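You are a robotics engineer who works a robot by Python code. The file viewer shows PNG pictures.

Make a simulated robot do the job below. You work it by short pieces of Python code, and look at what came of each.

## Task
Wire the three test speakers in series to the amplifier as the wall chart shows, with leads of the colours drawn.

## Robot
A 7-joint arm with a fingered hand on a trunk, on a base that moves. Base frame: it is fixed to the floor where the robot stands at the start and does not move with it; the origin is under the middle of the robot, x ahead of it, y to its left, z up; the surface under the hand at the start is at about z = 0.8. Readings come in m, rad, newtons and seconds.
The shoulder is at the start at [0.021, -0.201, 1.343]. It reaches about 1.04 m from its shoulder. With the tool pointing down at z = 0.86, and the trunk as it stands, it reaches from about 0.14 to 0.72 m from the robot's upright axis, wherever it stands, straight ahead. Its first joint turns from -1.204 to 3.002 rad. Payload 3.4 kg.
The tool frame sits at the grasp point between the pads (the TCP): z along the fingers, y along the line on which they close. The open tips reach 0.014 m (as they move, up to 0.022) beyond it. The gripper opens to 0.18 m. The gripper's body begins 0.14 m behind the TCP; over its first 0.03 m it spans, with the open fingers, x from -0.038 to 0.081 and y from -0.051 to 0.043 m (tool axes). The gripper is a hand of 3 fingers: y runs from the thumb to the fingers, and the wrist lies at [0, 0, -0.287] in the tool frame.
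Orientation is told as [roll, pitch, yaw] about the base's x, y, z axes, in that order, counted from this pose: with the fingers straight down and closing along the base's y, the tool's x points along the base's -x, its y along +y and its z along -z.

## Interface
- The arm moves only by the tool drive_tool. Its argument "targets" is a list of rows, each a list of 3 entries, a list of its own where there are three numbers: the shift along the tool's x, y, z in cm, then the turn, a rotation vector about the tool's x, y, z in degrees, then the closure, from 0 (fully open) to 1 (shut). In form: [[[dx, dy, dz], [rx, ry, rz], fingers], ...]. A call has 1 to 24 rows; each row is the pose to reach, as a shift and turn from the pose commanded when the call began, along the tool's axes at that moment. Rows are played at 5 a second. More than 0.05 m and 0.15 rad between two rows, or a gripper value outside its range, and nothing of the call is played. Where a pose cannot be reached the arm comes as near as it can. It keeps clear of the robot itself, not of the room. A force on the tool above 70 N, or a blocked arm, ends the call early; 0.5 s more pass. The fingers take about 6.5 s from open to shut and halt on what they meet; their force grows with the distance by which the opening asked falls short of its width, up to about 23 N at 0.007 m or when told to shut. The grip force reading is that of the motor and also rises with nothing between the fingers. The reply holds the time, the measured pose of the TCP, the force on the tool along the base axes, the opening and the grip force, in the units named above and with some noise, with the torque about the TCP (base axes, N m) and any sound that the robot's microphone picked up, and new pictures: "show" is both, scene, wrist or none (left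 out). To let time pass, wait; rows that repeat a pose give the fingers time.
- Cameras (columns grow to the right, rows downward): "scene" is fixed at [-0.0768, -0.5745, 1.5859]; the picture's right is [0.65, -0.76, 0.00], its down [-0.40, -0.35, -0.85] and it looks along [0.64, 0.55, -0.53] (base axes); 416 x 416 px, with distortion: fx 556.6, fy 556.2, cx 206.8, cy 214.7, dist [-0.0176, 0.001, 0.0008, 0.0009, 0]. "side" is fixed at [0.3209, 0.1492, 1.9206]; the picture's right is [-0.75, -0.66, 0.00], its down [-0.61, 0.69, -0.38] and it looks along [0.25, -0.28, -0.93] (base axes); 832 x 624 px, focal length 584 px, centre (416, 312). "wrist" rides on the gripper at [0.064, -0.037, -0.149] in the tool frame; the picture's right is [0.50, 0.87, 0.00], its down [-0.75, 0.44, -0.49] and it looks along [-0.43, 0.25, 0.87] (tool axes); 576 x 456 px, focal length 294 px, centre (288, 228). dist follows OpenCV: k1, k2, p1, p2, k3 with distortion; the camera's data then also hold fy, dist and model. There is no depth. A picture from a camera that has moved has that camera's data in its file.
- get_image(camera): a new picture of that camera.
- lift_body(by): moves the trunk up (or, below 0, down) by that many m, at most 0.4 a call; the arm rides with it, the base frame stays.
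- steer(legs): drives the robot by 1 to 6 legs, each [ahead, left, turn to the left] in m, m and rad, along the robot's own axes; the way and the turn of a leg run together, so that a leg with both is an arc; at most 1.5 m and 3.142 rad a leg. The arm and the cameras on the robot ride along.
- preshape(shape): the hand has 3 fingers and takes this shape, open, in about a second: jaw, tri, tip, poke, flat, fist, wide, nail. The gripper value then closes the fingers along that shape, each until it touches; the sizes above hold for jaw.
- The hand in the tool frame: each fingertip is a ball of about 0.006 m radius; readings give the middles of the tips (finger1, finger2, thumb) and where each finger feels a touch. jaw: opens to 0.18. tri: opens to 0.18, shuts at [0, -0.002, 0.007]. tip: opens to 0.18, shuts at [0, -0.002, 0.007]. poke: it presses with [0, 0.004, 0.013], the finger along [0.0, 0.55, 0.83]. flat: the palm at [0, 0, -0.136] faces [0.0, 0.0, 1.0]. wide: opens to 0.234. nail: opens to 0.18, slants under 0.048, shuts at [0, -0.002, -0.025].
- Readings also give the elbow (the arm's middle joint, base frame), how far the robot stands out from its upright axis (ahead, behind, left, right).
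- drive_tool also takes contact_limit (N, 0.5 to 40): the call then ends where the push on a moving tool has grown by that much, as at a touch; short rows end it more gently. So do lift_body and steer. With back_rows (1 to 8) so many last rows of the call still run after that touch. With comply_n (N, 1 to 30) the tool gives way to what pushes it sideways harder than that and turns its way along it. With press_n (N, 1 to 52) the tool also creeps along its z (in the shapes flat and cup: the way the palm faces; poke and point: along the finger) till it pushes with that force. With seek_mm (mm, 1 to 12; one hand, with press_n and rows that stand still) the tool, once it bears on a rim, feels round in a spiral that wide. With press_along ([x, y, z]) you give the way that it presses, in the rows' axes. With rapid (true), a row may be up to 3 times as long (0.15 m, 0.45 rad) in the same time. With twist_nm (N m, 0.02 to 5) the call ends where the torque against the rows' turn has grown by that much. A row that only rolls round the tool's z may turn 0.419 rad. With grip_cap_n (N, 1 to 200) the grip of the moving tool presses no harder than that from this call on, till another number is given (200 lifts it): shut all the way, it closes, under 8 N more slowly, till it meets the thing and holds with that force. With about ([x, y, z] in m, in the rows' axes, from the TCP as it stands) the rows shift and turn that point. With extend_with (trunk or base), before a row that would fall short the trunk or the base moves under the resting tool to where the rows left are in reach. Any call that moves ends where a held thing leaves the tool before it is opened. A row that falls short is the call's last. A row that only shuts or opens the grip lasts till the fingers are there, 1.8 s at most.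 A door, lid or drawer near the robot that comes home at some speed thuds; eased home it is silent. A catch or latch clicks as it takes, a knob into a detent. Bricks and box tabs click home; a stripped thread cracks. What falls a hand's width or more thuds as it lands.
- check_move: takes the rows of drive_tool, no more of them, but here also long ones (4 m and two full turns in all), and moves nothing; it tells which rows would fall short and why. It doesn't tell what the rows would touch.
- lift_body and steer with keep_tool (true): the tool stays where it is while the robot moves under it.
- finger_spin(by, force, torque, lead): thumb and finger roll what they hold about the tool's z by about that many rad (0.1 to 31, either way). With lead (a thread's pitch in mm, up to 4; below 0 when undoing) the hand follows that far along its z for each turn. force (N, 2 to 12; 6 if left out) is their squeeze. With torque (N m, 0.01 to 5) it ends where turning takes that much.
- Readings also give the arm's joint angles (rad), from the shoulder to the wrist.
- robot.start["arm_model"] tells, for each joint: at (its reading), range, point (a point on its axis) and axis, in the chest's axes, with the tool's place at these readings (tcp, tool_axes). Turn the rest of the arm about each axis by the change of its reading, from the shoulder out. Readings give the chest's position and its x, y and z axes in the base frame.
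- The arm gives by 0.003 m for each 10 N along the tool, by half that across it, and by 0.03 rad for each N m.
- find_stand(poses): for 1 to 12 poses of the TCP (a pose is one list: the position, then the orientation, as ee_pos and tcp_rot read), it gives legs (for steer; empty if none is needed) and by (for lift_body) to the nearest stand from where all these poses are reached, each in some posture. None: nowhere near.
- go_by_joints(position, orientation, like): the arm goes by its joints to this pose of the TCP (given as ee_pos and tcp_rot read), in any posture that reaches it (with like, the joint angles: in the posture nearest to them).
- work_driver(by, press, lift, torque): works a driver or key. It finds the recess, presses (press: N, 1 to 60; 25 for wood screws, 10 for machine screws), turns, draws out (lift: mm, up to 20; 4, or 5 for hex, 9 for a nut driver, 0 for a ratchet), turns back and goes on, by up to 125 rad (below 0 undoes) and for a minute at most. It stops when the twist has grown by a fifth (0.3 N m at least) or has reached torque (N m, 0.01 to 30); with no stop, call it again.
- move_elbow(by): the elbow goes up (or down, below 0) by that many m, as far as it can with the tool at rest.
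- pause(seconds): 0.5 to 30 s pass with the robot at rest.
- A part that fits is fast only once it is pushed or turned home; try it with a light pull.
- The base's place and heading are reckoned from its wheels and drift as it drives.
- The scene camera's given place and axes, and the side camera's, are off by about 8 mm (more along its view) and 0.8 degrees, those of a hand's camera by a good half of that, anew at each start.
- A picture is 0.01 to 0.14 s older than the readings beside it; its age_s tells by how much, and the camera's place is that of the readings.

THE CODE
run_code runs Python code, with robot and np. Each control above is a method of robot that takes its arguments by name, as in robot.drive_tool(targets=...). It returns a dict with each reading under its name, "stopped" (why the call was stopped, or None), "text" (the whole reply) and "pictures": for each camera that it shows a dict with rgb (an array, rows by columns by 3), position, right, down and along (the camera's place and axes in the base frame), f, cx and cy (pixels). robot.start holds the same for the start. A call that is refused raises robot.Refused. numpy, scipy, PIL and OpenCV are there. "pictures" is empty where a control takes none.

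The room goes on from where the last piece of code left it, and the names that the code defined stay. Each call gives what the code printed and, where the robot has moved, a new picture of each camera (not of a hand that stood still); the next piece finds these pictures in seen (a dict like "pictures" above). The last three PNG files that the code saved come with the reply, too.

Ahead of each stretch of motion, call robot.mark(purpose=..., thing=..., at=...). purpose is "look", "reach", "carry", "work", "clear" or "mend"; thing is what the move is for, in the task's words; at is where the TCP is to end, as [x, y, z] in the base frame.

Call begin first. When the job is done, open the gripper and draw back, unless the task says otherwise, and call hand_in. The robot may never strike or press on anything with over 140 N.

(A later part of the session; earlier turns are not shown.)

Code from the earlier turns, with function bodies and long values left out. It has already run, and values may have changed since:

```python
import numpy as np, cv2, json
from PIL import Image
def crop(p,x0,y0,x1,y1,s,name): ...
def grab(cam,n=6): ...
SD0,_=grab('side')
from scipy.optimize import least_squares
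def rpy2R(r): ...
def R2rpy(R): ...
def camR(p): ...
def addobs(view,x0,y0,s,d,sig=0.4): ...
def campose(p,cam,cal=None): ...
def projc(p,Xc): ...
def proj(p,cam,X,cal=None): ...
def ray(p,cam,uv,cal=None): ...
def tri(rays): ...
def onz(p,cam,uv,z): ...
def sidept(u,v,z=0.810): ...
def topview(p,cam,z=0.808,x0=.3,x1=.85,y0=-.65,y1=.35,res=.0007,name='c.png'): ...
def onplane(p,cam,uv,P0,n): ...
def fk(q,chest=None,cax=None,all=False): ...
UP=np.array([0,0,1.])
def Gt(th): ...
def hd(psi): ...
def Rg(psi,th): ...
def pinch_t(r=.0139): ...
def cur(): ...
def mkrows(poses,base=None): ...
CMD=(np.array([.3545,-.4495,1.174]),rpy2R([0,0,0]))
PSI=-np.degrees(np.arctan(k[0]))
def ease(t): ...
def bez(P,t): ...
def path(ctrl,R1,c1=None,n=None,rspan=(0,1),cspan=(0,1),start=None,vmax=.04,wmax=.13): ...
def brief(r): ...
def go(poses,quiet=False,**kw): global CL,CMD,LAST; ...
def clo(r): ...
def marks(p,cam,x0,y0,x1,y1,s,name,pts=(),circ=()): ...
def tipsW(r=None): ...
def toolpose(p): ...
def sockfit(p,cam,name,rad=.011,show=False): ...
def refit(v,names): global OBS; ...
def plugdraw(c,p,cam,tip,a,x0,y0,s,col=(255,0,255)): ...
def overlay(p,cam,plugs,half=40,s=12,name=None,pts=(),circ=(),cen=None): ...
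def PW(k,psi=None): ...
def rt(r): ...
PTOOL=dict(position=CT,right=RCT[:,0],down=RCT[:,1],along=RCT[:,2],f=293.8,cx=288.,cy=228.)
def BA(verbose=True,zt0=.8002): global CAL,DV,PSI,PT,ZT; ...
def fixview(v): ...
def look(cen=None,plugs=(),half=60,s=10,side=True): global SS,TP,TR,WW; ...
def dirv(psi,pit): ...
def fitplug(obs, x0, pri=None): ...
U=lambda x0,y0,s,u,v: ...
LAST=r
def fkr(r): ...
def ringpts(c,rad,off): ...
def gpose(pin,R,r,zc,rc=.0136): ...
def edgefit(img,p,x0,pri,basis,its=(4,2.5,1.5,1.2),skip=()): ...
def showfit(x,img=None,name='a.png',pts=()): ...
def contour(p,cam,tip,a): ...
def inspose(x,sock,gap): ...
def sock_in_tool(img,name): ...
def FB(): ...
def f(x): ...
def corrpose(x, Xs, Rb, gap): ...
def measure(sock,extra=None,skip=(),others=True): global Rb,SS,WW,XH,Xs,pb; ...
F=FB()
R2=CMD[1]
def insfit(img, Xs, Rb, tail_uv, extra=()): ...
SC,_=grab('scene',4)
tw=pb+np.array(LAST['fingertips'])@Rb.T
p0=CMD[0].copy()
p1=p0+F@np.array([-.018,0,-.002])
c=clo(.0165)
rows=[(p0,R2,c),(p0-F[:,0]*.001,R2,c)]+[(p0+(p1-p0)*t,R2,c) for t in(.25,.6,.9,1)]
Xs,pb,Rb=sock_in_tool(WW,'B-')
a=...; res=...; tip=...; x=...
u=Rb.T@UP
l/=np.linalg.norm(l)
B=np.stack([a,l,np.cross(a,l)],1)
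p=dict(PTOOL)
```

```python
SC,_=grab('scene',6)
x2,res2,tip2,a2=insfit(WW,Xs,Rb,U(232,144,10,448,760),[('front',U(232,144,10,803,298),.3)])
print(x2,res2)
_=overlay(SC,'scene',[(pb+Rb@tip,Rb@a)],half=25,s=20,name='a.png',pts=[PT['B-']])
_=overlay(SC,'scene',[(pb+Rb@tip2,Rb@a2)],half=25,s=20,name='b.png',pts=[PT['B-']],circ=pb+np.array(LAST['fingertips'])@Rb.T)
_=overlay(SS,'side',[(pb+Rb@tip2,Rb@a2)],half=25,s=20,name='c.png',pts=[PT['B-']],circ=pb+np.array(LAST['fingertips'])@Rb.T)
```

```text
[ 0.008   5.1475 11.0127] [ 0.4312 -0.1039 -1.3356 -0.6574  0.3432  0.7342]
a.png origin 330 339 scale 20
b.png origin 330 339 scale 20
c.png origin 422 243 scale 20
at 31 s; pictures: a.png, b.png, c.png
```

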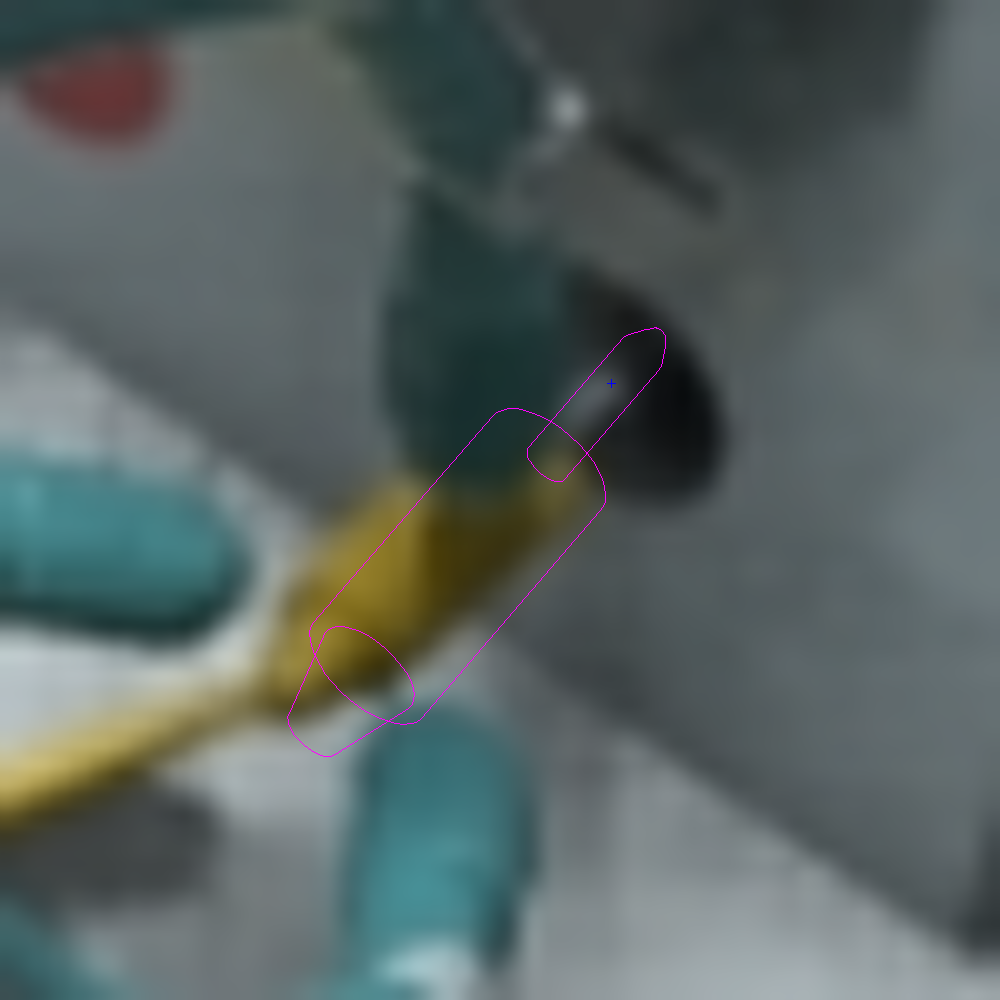

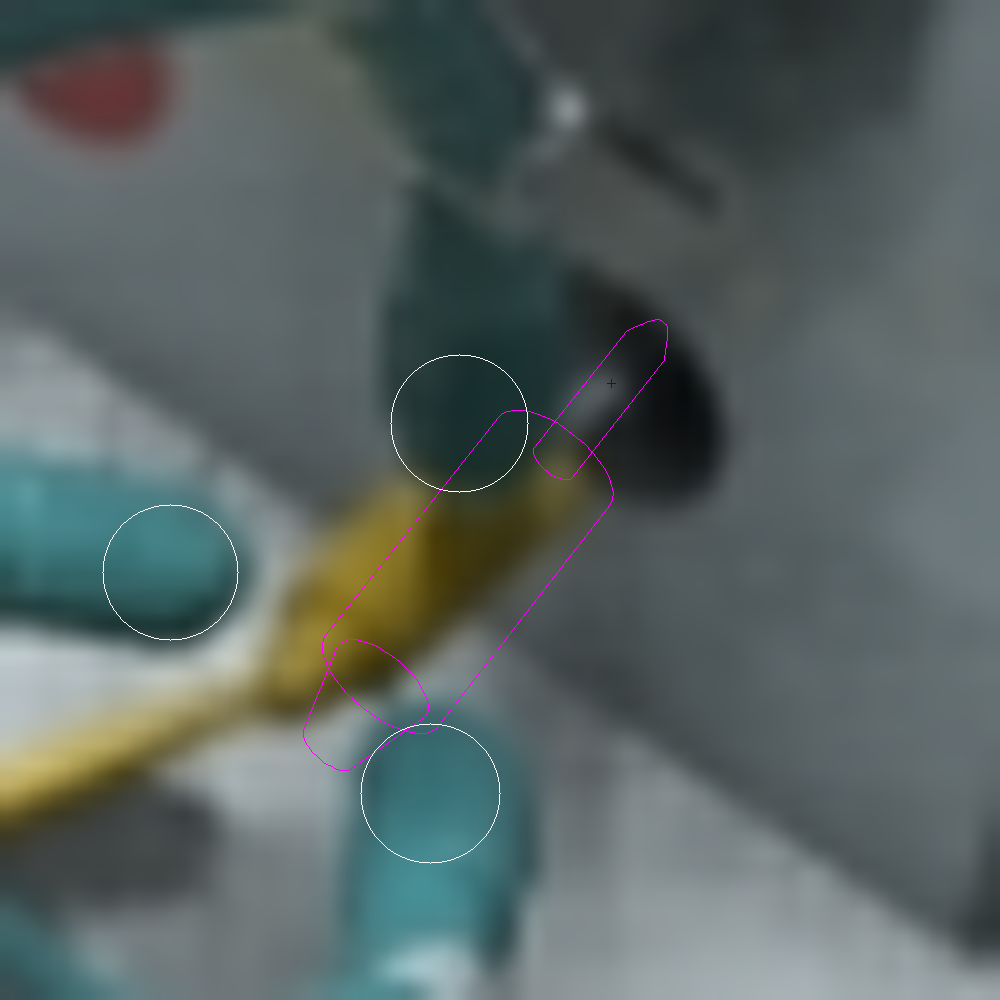

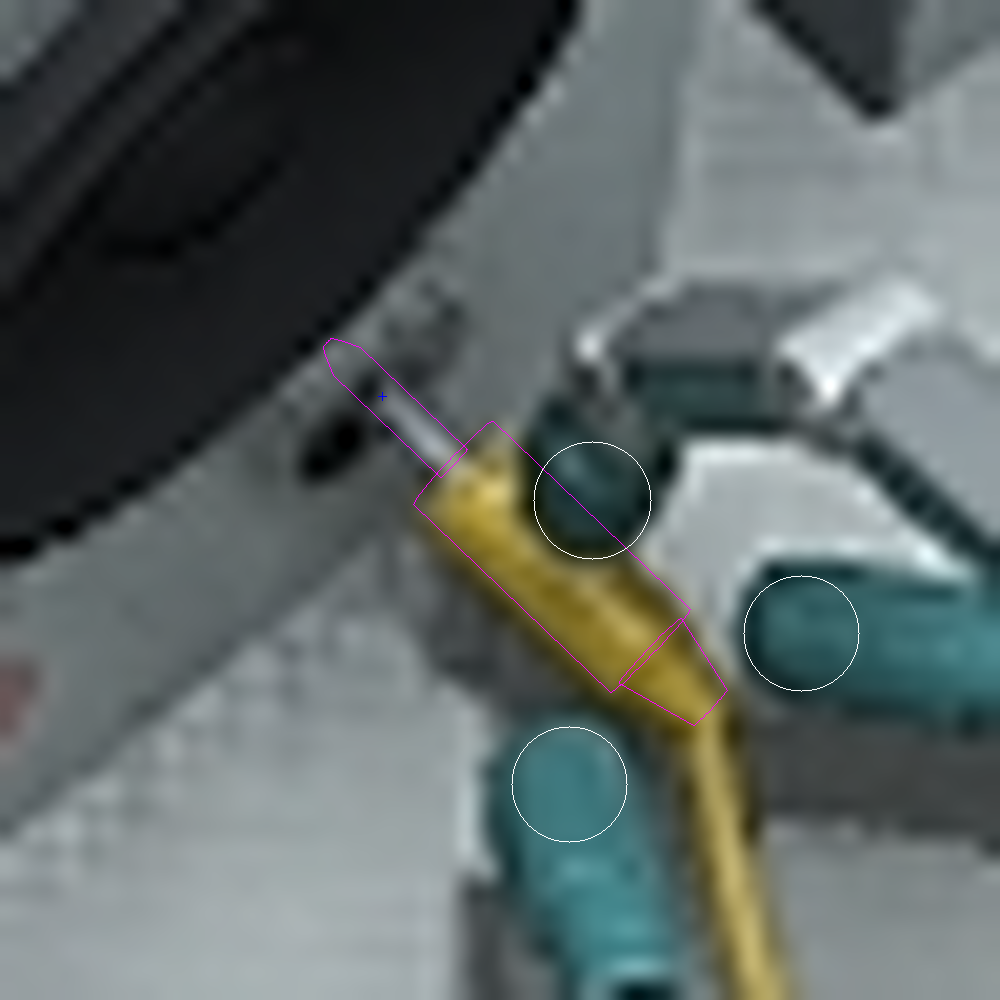

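```python
x,res,tip,a=insfit(WW,Xs,Rb,U(232,144,10,448,760),[('front',U(232,144,10,803,298),1),((SS,'side'),U(418,239,12,468,480),.8),((SC,'scene'),U(330,339,20,283,698),.4)])
print(x,res)
u=Rb.T@UP; l=np.cross(u,a); l/=np.linalg.norm(l); B=np.stack([a,l,np.cross(a,l)],1)
print(((rt(.011)-tip)@B*1000).round(1).tolist())
tgt=CMD[0]+CMD[1]@(tip-a*.0495)-UP*.0005
R3=Rg(PSI-2,53); p3=tgt-R3@pinch_t(.011); print('shift',F.T@(p3-CMD[0])*1000)
rows=path([p3],R3,clo(.0145),n=3)+[(p3,R3,1)]*4
r=go(rows,grip_cap_n=5)
look()
```

```text
[0.0056 1.0542 3.8541] [ 0.3485 -0.4723 -0.9397  0.4881  0.8257  0.3184 -0.1465  0.4493  0.0703  0.2569]
[[-37.2, -0.6, 14.2], [-49.6, -8.9, 2.3], [-47.5, 10.1, 2.2]]
shift [-1.2059 -0.7181 -2.8924]
{'stopped': None, 'clock': 33.8, 'ee_pos': [0.5933, -0.2877, 0.8442], 'tcp_rot': [0.58, 0.762, -2.529], 'contact_force': [-1.5, 1.3, 0.4], 'mean force': [-0.66, 0.71, 1.0], 'torque': [-0.01, -0.01, 0.05], 'gripper_width': 0.0074, 'gripper_force': 3.6, 'fingertips': [[0.0081, 0.006, 0.0069], [-0.0089, 0.0053, 0.0073], [0.0003, -0.0094, 0.0076]], 'touch': [[0.0073, 0.0036, 0.0129], [-0.0056, 0.0009, 0.0077], [0.0001, -0.0058, 0.0099]], 'joint angles': [-0.017, 0.609, -0.55, 1.888, -0.274, -0.932, 2.107], 'elbow': [0.0406, -0.4078, 1.02], "joints allow a turn about the tool's z of": [1.92, -6.283], 'robot x, y, heading': [-0.0005, 0.0007, 0.0]}
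meas-cmd mm [-1.9039  1.161   0.0357] deg [0.1394 0.221  0.1995]
tcp [ 0.5944 -0.2878  0.8437] radii [0.0101 0.0104 0.0094] tips z [0.8475 0.8353 0.8356]
a.png origin 232 144 scale 10
b.png origin 418 240 scale 12
at 34 s; pictures: scene, wrist, side, a.png, b.png
```

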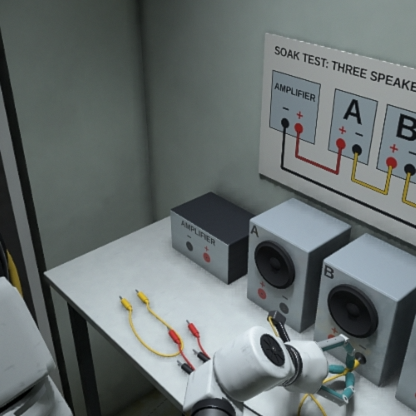

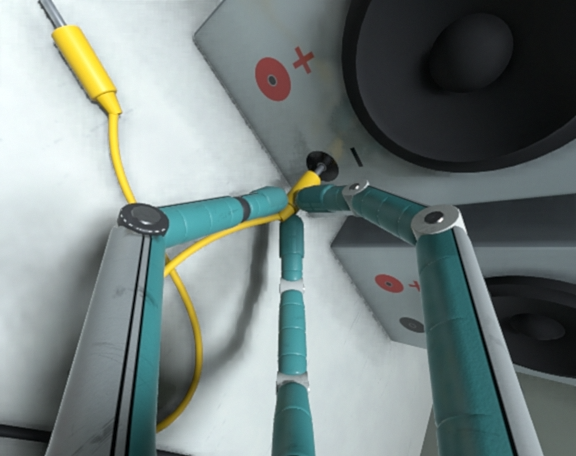

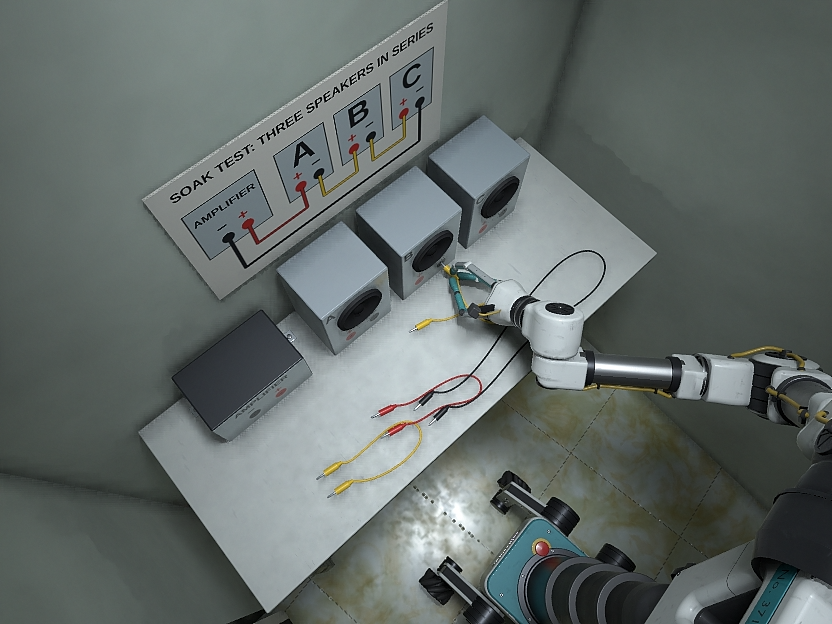

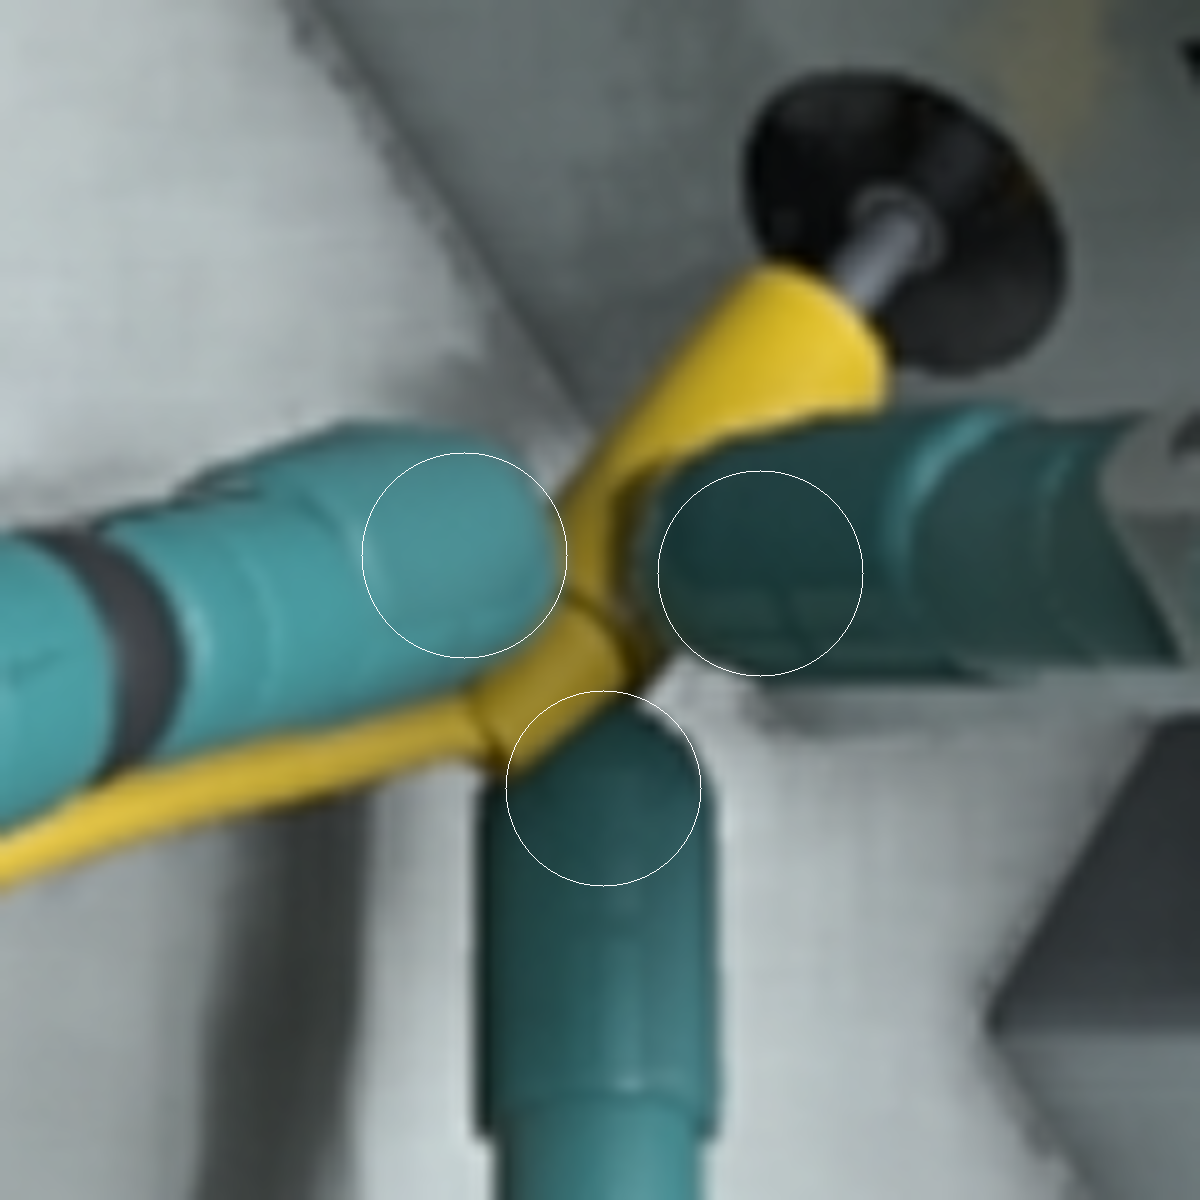

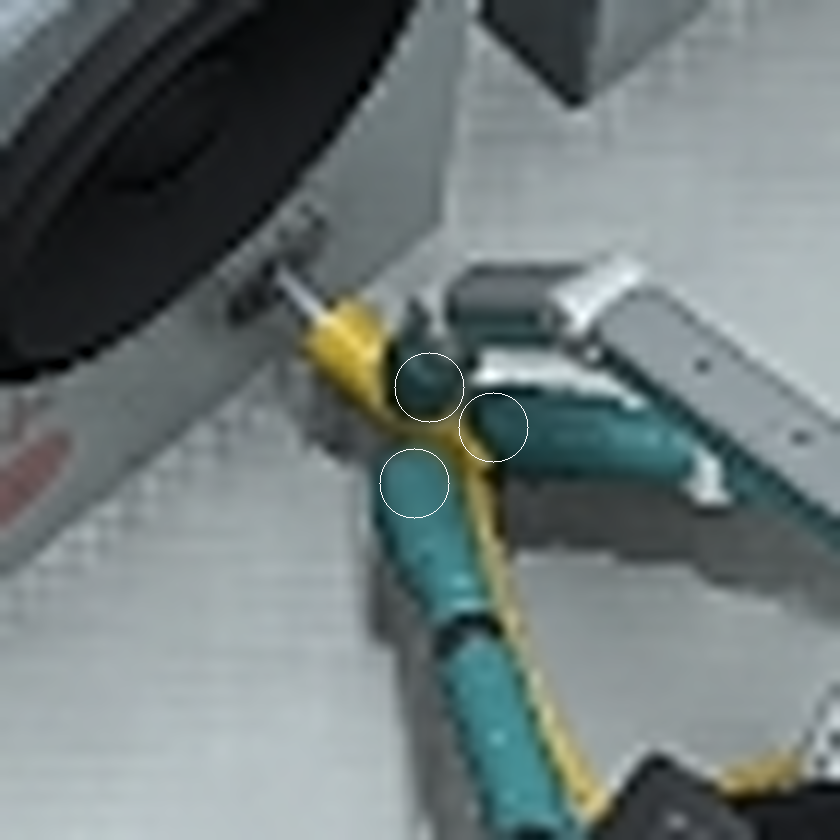

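```python
p0=CMD[0].copy()
robot.mark(purpose='work',thing='yellow plug into speaker B minus',at=(p0+F[:,0]*.014).tolist())
rows=[(p0+F@np.array([.0013*i,.0003,min(.001*i,.0022)]),R3,1) for i in range(1,7)]
r=go(rows,contact_limit=12,grip_cap_n=8)
look()
```

```text
{'stopped': None, 'clock': 35.4, 'ee_pos': [0.6006, -0.2886, 0.8464], 'tcp_rot': [0.58, 0.762, -2.529], 'contact_force': [-6.0, 1.6, 2.2], 'torque': [0.01, 0.01, 0.04], 'gripper_width': 0.009, 'gripper_force': 4.5, 'fingertips': [[0.0082, 0.005, 0.0071], [-0.0089, 0.0053, 0.0073], [0.0003, -0.0094, 0.0076]], 'touch': [[0.0067, 0.0031, 0.0117], [-0.0066, 0.0007, 0.0071], [-0.0003, -0.006, 0.0089]], 'joint angles': [0.002, 0.607, -0.552, 1.878, -0.257, -0.935, 2.093], 'elbow': [0.0475, -0.4069, 1.0183], "joints allow a turn about the tool's z of": [1.92, -6.283], 'robot x, y, heading': [-0.0005, 0.0007, 0.0]}
meas-cmd mm [-2.3859  0.8706  0.0357] deg [0.1394 0.221  0.1995]
tcp [ 0.6024 -0.2879  0.8462] radii [0.0096 0.0104 0.0094] tips z [0.8496 0.8377 0.8381]
a.png origin 232 144 scale 10
b.png origin 415 237 scale 12
at 35 s; pictures: scene, wrist, side, a.png, b.png
```

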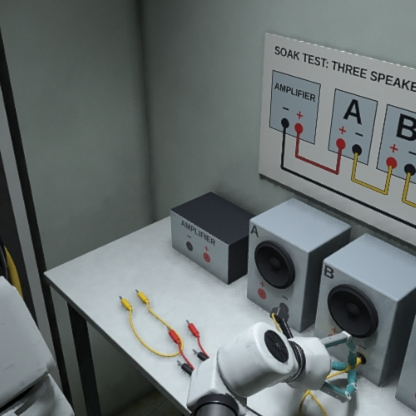

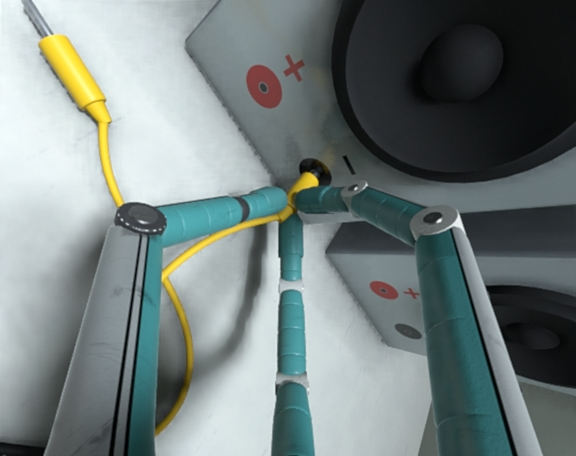

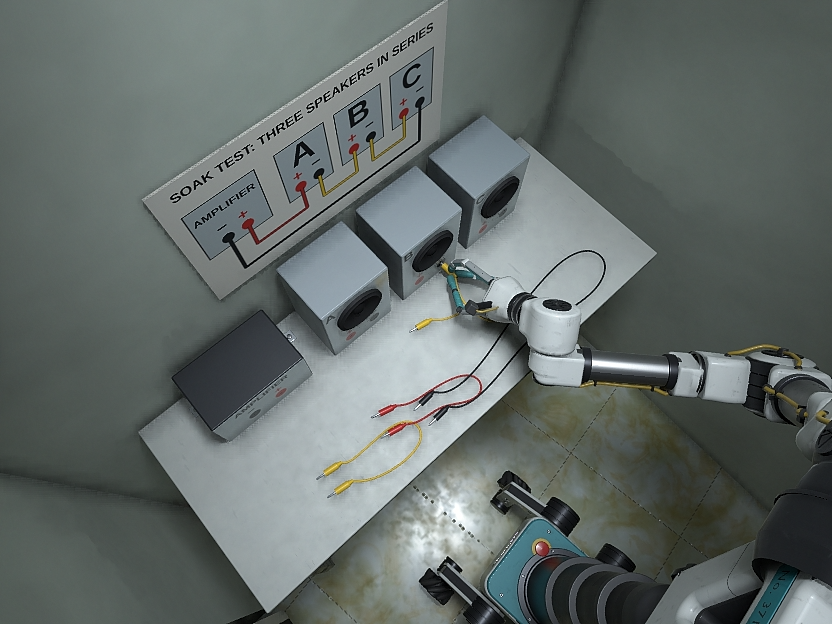

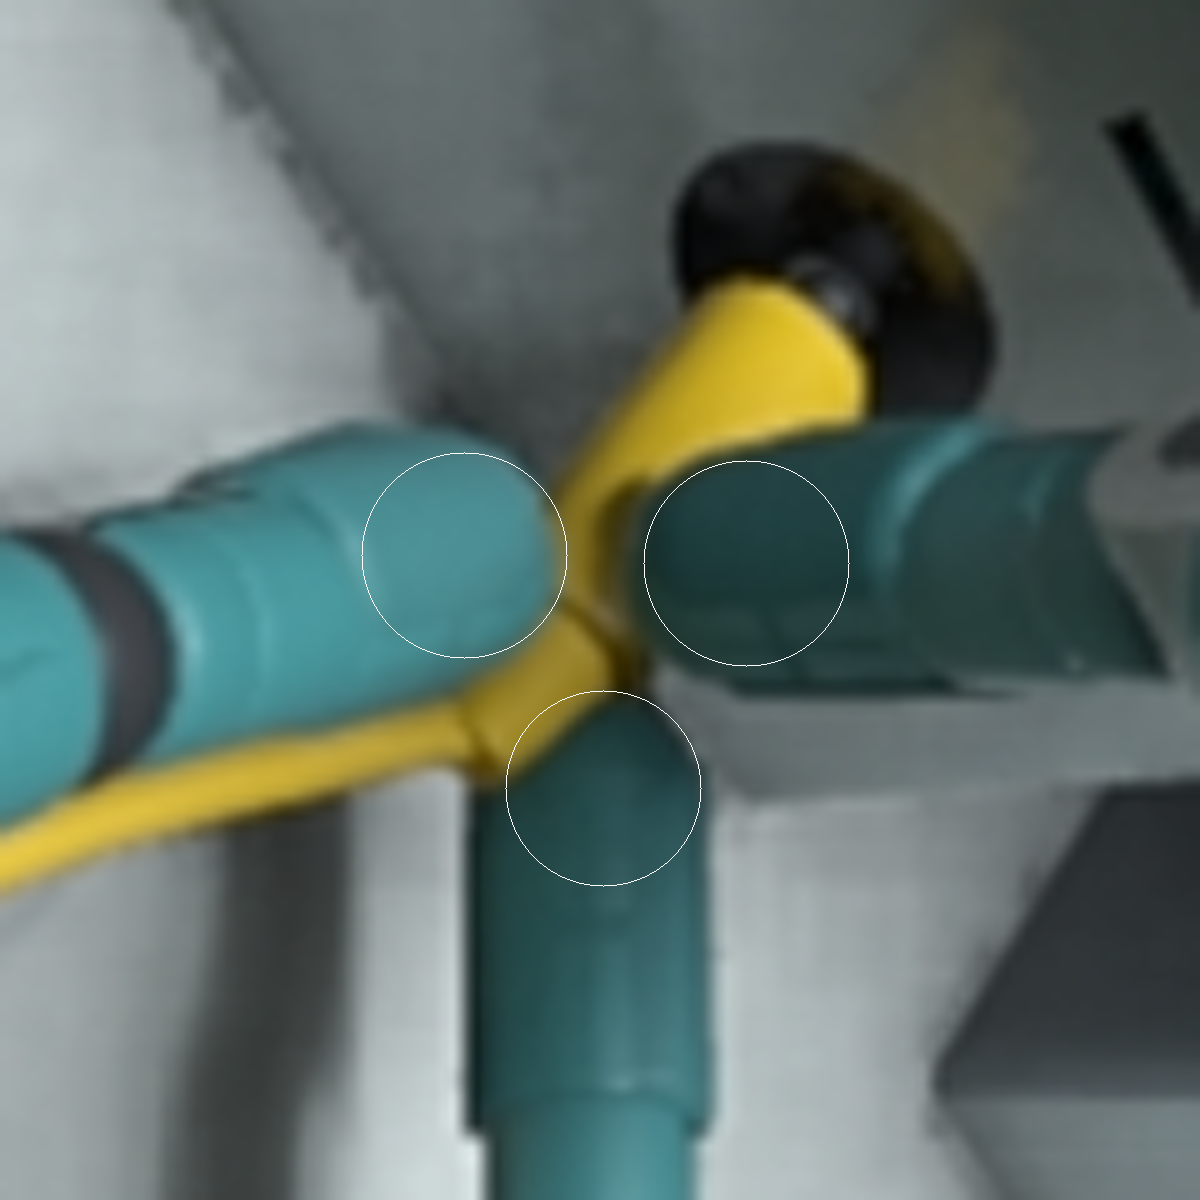

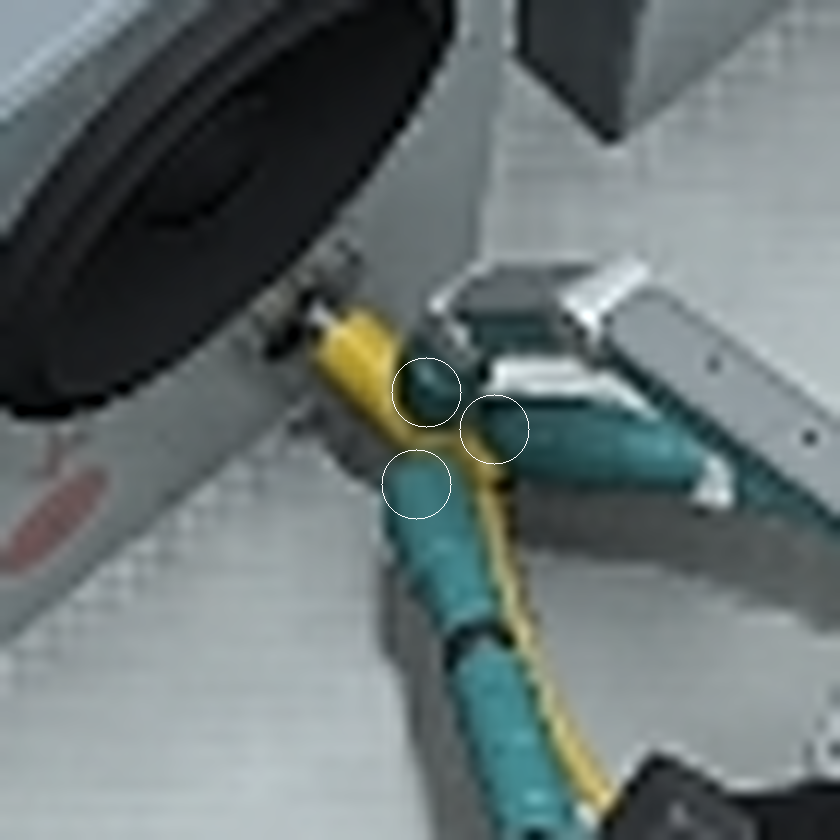

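```python
p0=CMD[0].copy()
rows=[(p0+F@np.array([.0014*i,.0001,.0003]),R3,1) for i in range(1,7)]
r=go(rows,contact_limit=9)
print(r['text'][:300]); print('advance',F.T@(np.array(r['ee_pos'])-p0)*1000)
look()
```

```text
{'stopped': None, 'clock': 36.8, 'ee_pos': [0.6054, -0.288, 0.8476], 'tcp_rot': [0.578, 0.758, -2.531], 'contact_force': [-13.5, 3.4, 2.5], 'torque': [0.03, 0.03, 0.04], 'gripper_width': 0.0096, 'gripper_force': 5.2, 'fingertips': [[0.0071, 0.0041, 0.0055], [-0.0089, 0.0042, 0.0057], [0.0003, -0.0094, 0.0076]], 'touch': [[0.0061, 0.0028, 0.0127], [-0.0059, 0.0018, 0.0078], [-0.0002, -0.0075, 0.0091]], 'joint angles': [0.021, 0.613, -0.564, 1.868, -0.244, -0.939, 2.096], 'elbow': [0.0544, -0.4108, 1.0174], "joints allow a turn about the tool's z of": [1.92, -6.283], 'robot x, y, heading': [-0.0005, 0.0007, 0.0]}
meas-cmd mm [-5.9405  2.3486  0.9357] deg [0.0763 0.4564 0.1634]
clock: 36.8
ee_pos: [0.6054, -0.288, 0.8476]
tcp_rot: [0.578, 0.758, -2.531]
contact_force: [-13.5, 3.4, 2.5]
torque: [0.03, 0.03, 0.04]
gripper_width: 0.0096
gripper_force: 5.2
shape: jaw
fingertips: [[0.0071, 0.0041, 0.0055], [-0.0089, 0.0042, 0.0057], [0.0003, -0.0094, 0.0076]]
touch: [[0.0061, 0
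advance [2.2266 1.7415 1.2357]
tcp [ 0.6051 -0.2881  0.847 ] radii [0.0082 0.0098 0.0094] tips z [0.8502 0.839  0.8389]
a.png origin 232 144 scale 10
b.png origin 414 236 scale 12
at 37 s; pictures: scene, wrist, side, a.png, b.png
```

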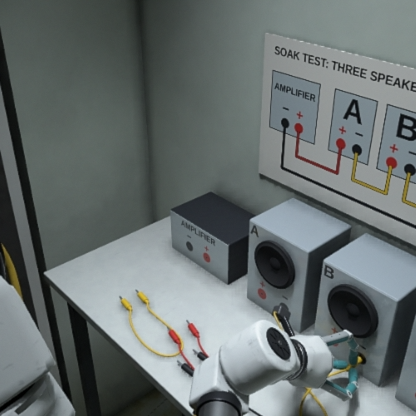

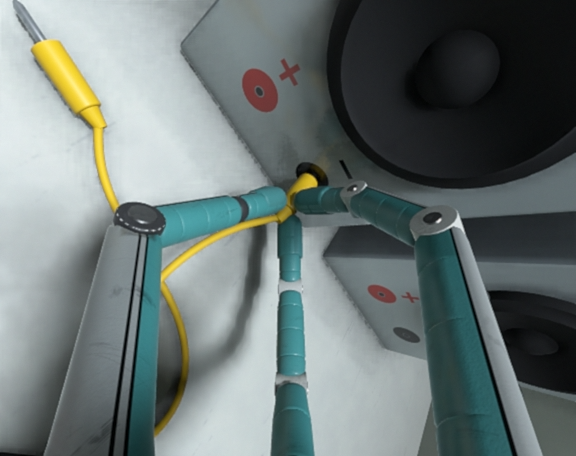

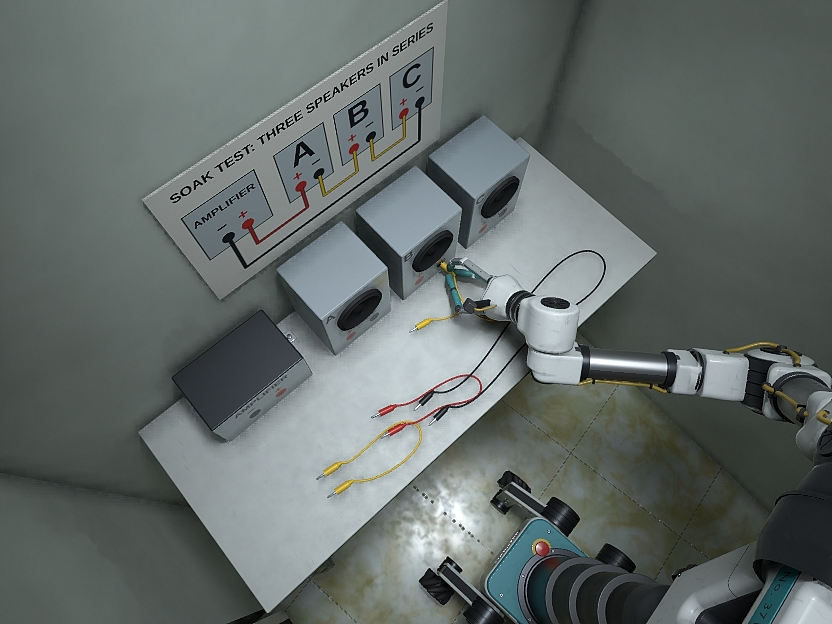

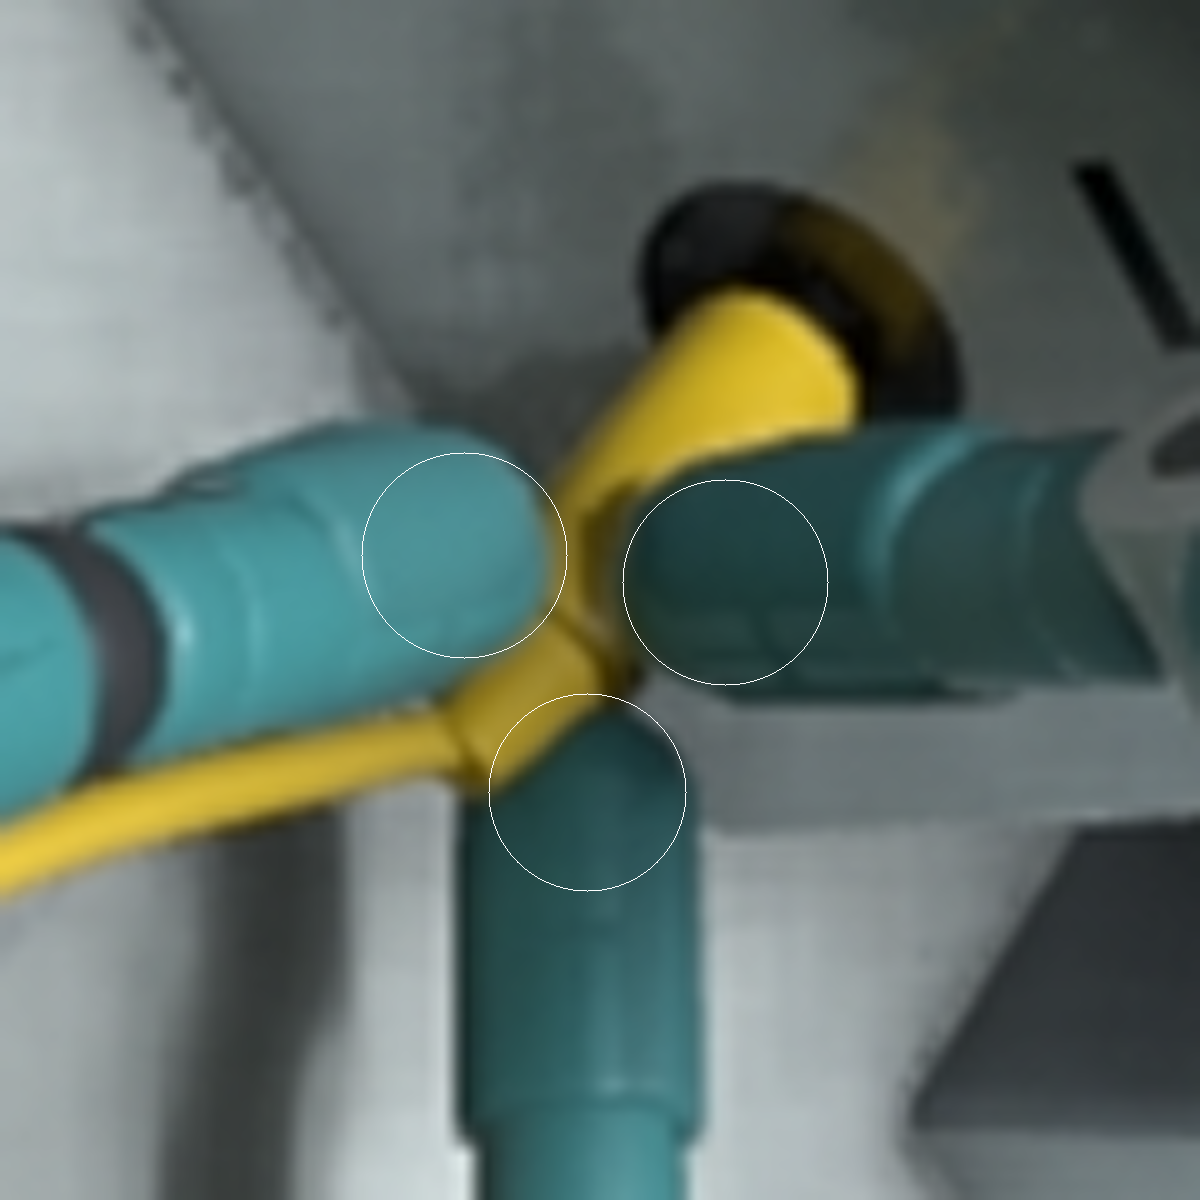

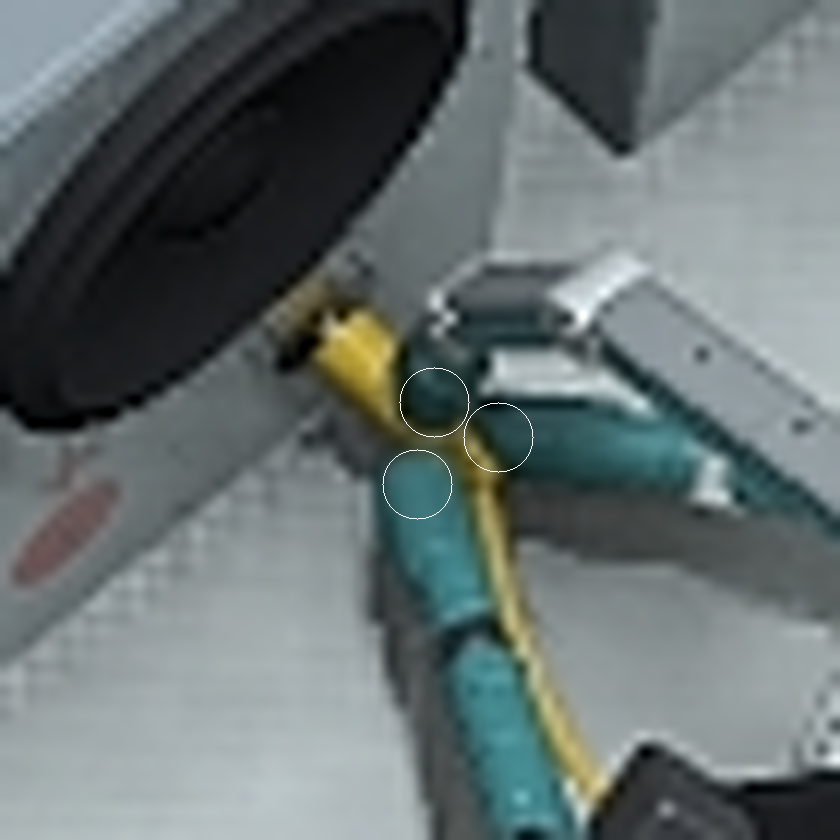

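```python
def gapfit(img,sock,name='a.png'):
    f=sockfit(img,'wrist',sock,rad=.0119); c=f[3]; n=hd(PSI); t,_=campose(img,'wrist'); v=t-c; v-=n*(v@n); v/=np.linalg.norm(v); w=np.cross(n,v)
    gs=np.arange(-.003,.012,.0001); ph=np.radians(np.linspace(-50,50,11)); e=np.cos(ph)[:,None]*v+np.sin(ph)[:,None]*w
    X=c-gs[None,:,None]*n+.0057*e[:,None]; uv=(proj(img,'wrist',X)-.5).astype(np.float32); val=cv2.remap(img['f32'],uv[...,0],uv[...,1],cv2.INTER_CUBIC)
    g=np.linalg.norm(val[:,8:]-val[:,:-8],axis=2); gap=gs[4:-4][np.median(g,0).argmax()]
    print(sock,'disc r',round(f[1],5),'inl',f[2],'vs map',((c-PT[sock])*1000).round(1),'gap mm',round(gap*1000,1),(gs[4:-4][g.argmax(1)]*1000).round(1))
    im=overlay(img,'wrist',[(c+n*.018,n)],half=30,s=18,cen=c-n*.006)
    cu=proj(img,'wrist',c-n*.006); x0,y0=int(np.clip(cu[0]-30,0,516)),int(np.clip(cu[1]-30,0,396))
    for X in ringpts(c,.0119,0): u=(proj(img,'wrist',X)-[x0,y0])*18; cv2.drawMarker(im,(int(u[0]),int(u[1])),(0,255,255),0,7)
    Image.fromarray(im).save(name); return gap
gapfit(WW,'B-'); 
f=sockfit(WW,'wrist','B+',rad=.0119); print((f[3]-PT['B+'])*1000)
_=overlay(SS,'side',[],half=18,s=26,name='b.png',cen=PT['B-']-hd(PSI)*.01,pts=[PT['B-']])
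d=np.abs(SS['f32']-SD0['f32']).max(2); crop(np.clip(d*4,0,255).astype(np.uint8),260,100,560,370,3,'c.png')
```

```text
B- disc r 0.0119 inl 58 vs map [ 0.1  0.8 -0.2] gap mm 3.6 [3.2 3.3 3.1 3.3 3.6 3.7 3.7 3.5 3.2 3.4 2.8]
[ 0.1413  1.2065 -0.1169]
b.png origin 426 248 scale 26
at 37 s; pictures: a.png, b.png, c.png
```

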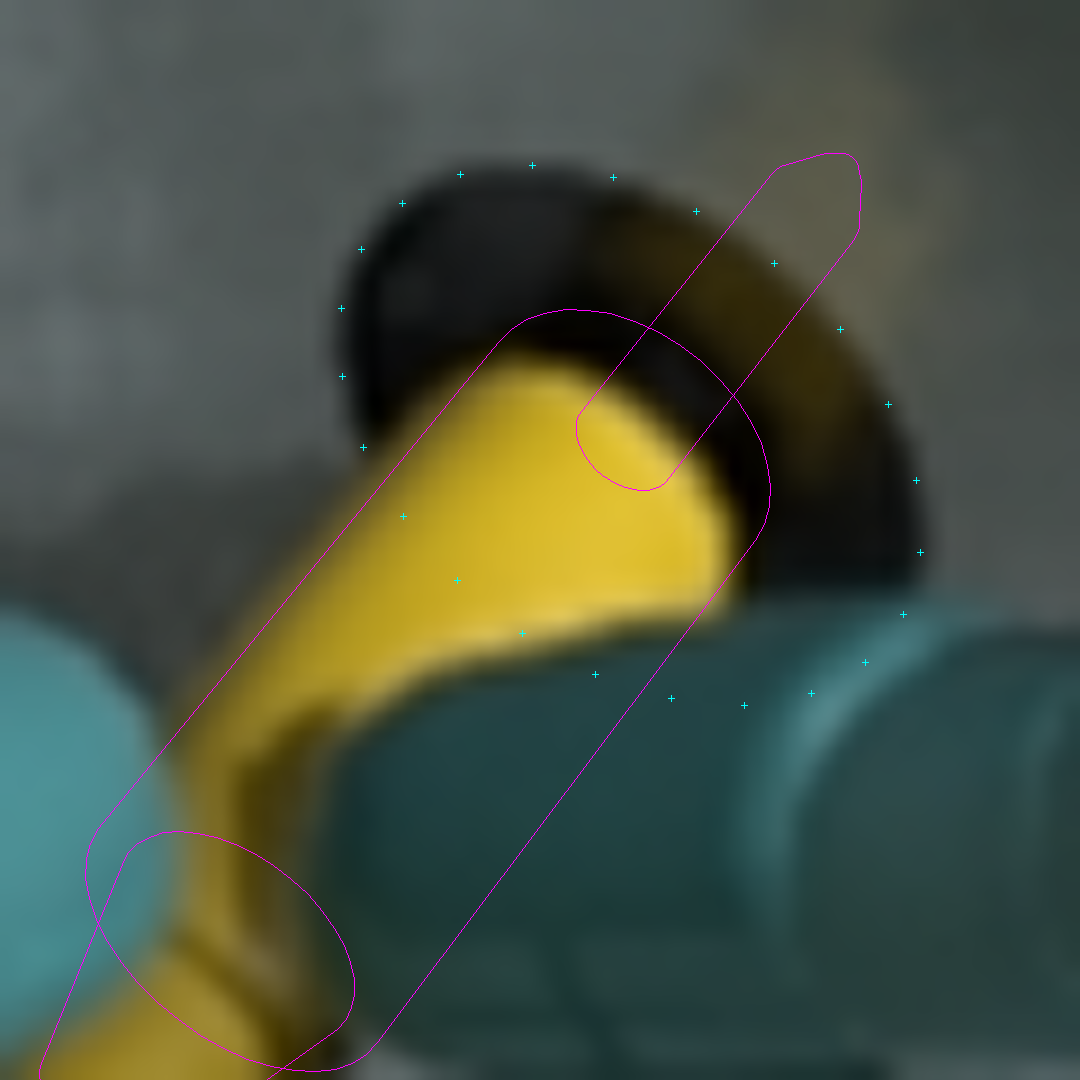

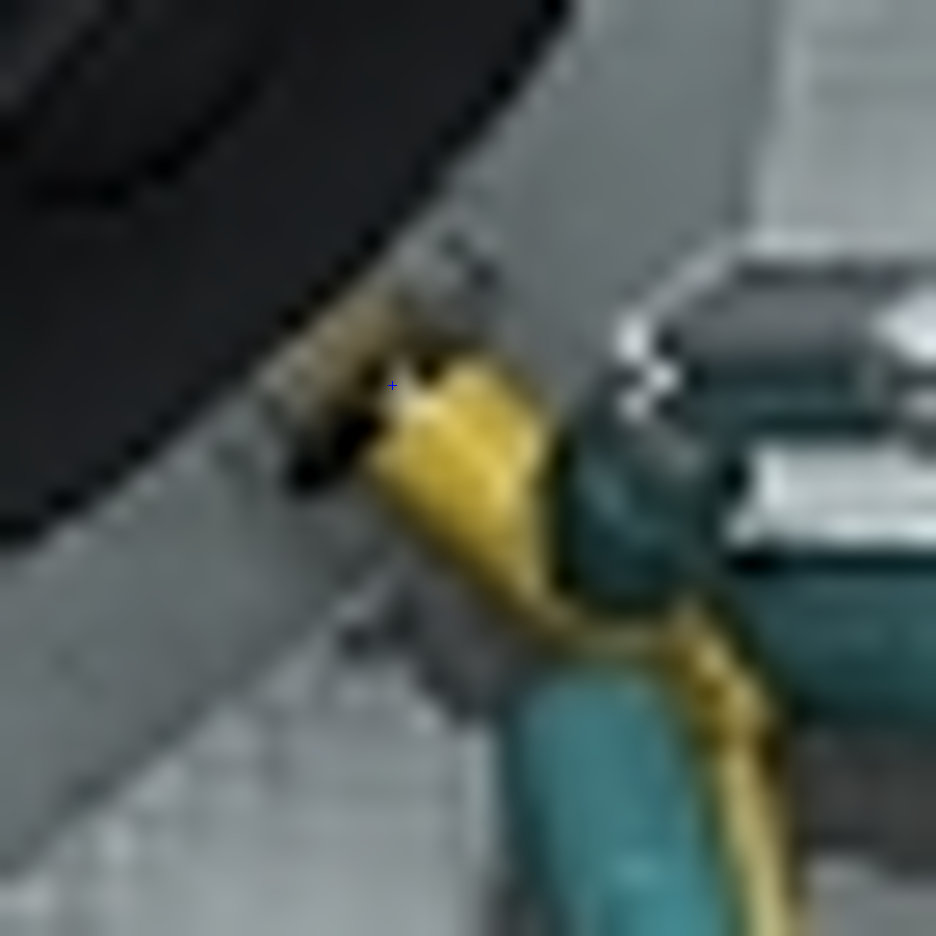

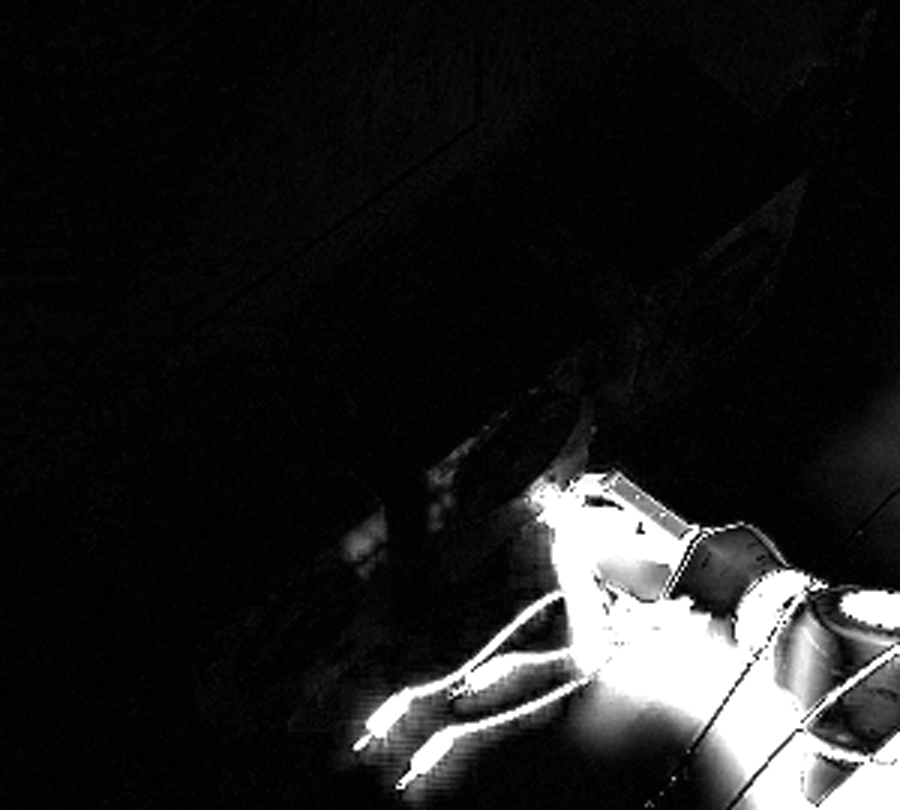

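```python
def st(r=None):
    r=r or LAST; print('force (in,left,up)',(F.T@np.array(r.get('mean force',r['contact_force']))).round(1),'stopped',r['stopped'],{k:v for k,v in r.items() if 'sound' in k or 'hear' in k})
p0=CMD[0].copy()
rows=[(p0+F@np.array([.001*i,.001,.0013]),R3,1) for i in (0,1,2,3,4,4)]
r=go(rows,contact_limit=9); st()
WW,_=grab('wrist',4); gapfit(WW,'B-')
```

```text
{'stopped': None, 'clock': 38.4, 'ee_pos': [0.6091, -0.288, 0.8479], 'tcp_rot': [0.578, 0.758, -2.532], 'contact_force': [-15.0, 1.8, 2.9], 'torque': [0.0, 0.02, 0.03], 'gripper_width': 0.0089, 'gripper_force': 4.9, 'fingertips': [[0.0065, 0.0044, 0.006], [-0.0089, 0.0042, 0.0057], [-0.0002, -0.011, 0.0076]], 'touch': [[0.0053, 0.0023, 0.0129], [-0.0064, 0.0012, 0.0083], [0.0004, -0.0067, 0.0093]], 'joint angles': [0.033, 0.609, -0.565, 1.861, -0.236, -0.941, 2.089], 'elbow': [0.0579, -0.4076, 1.0206], "joints allow a turn about the tool's z of": [1.92, -6.283], 'robot x, y, heading': [-0.0005, 0.0007, 0.0], 'heard': 'snap'}
meas-cmd mm [-6.3296  1.8208 -0.0643] deg [0.0765 0.4563 0.1061]
force (in,left,up) [-15.1   0.    2.9] stopped None {'heard': 'snap'}
B- disc r 0.01179 inl 53 vs map [0.1 0.8 0.1] gap mm -0.7 [-0.8 -0.9 -0.5 -0.2 -0.5 -0.5 -0.4 -0.6 -0.8 -0.8 -0.8]
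at 38 s; pictures: scene, wrist, side, a.png
```

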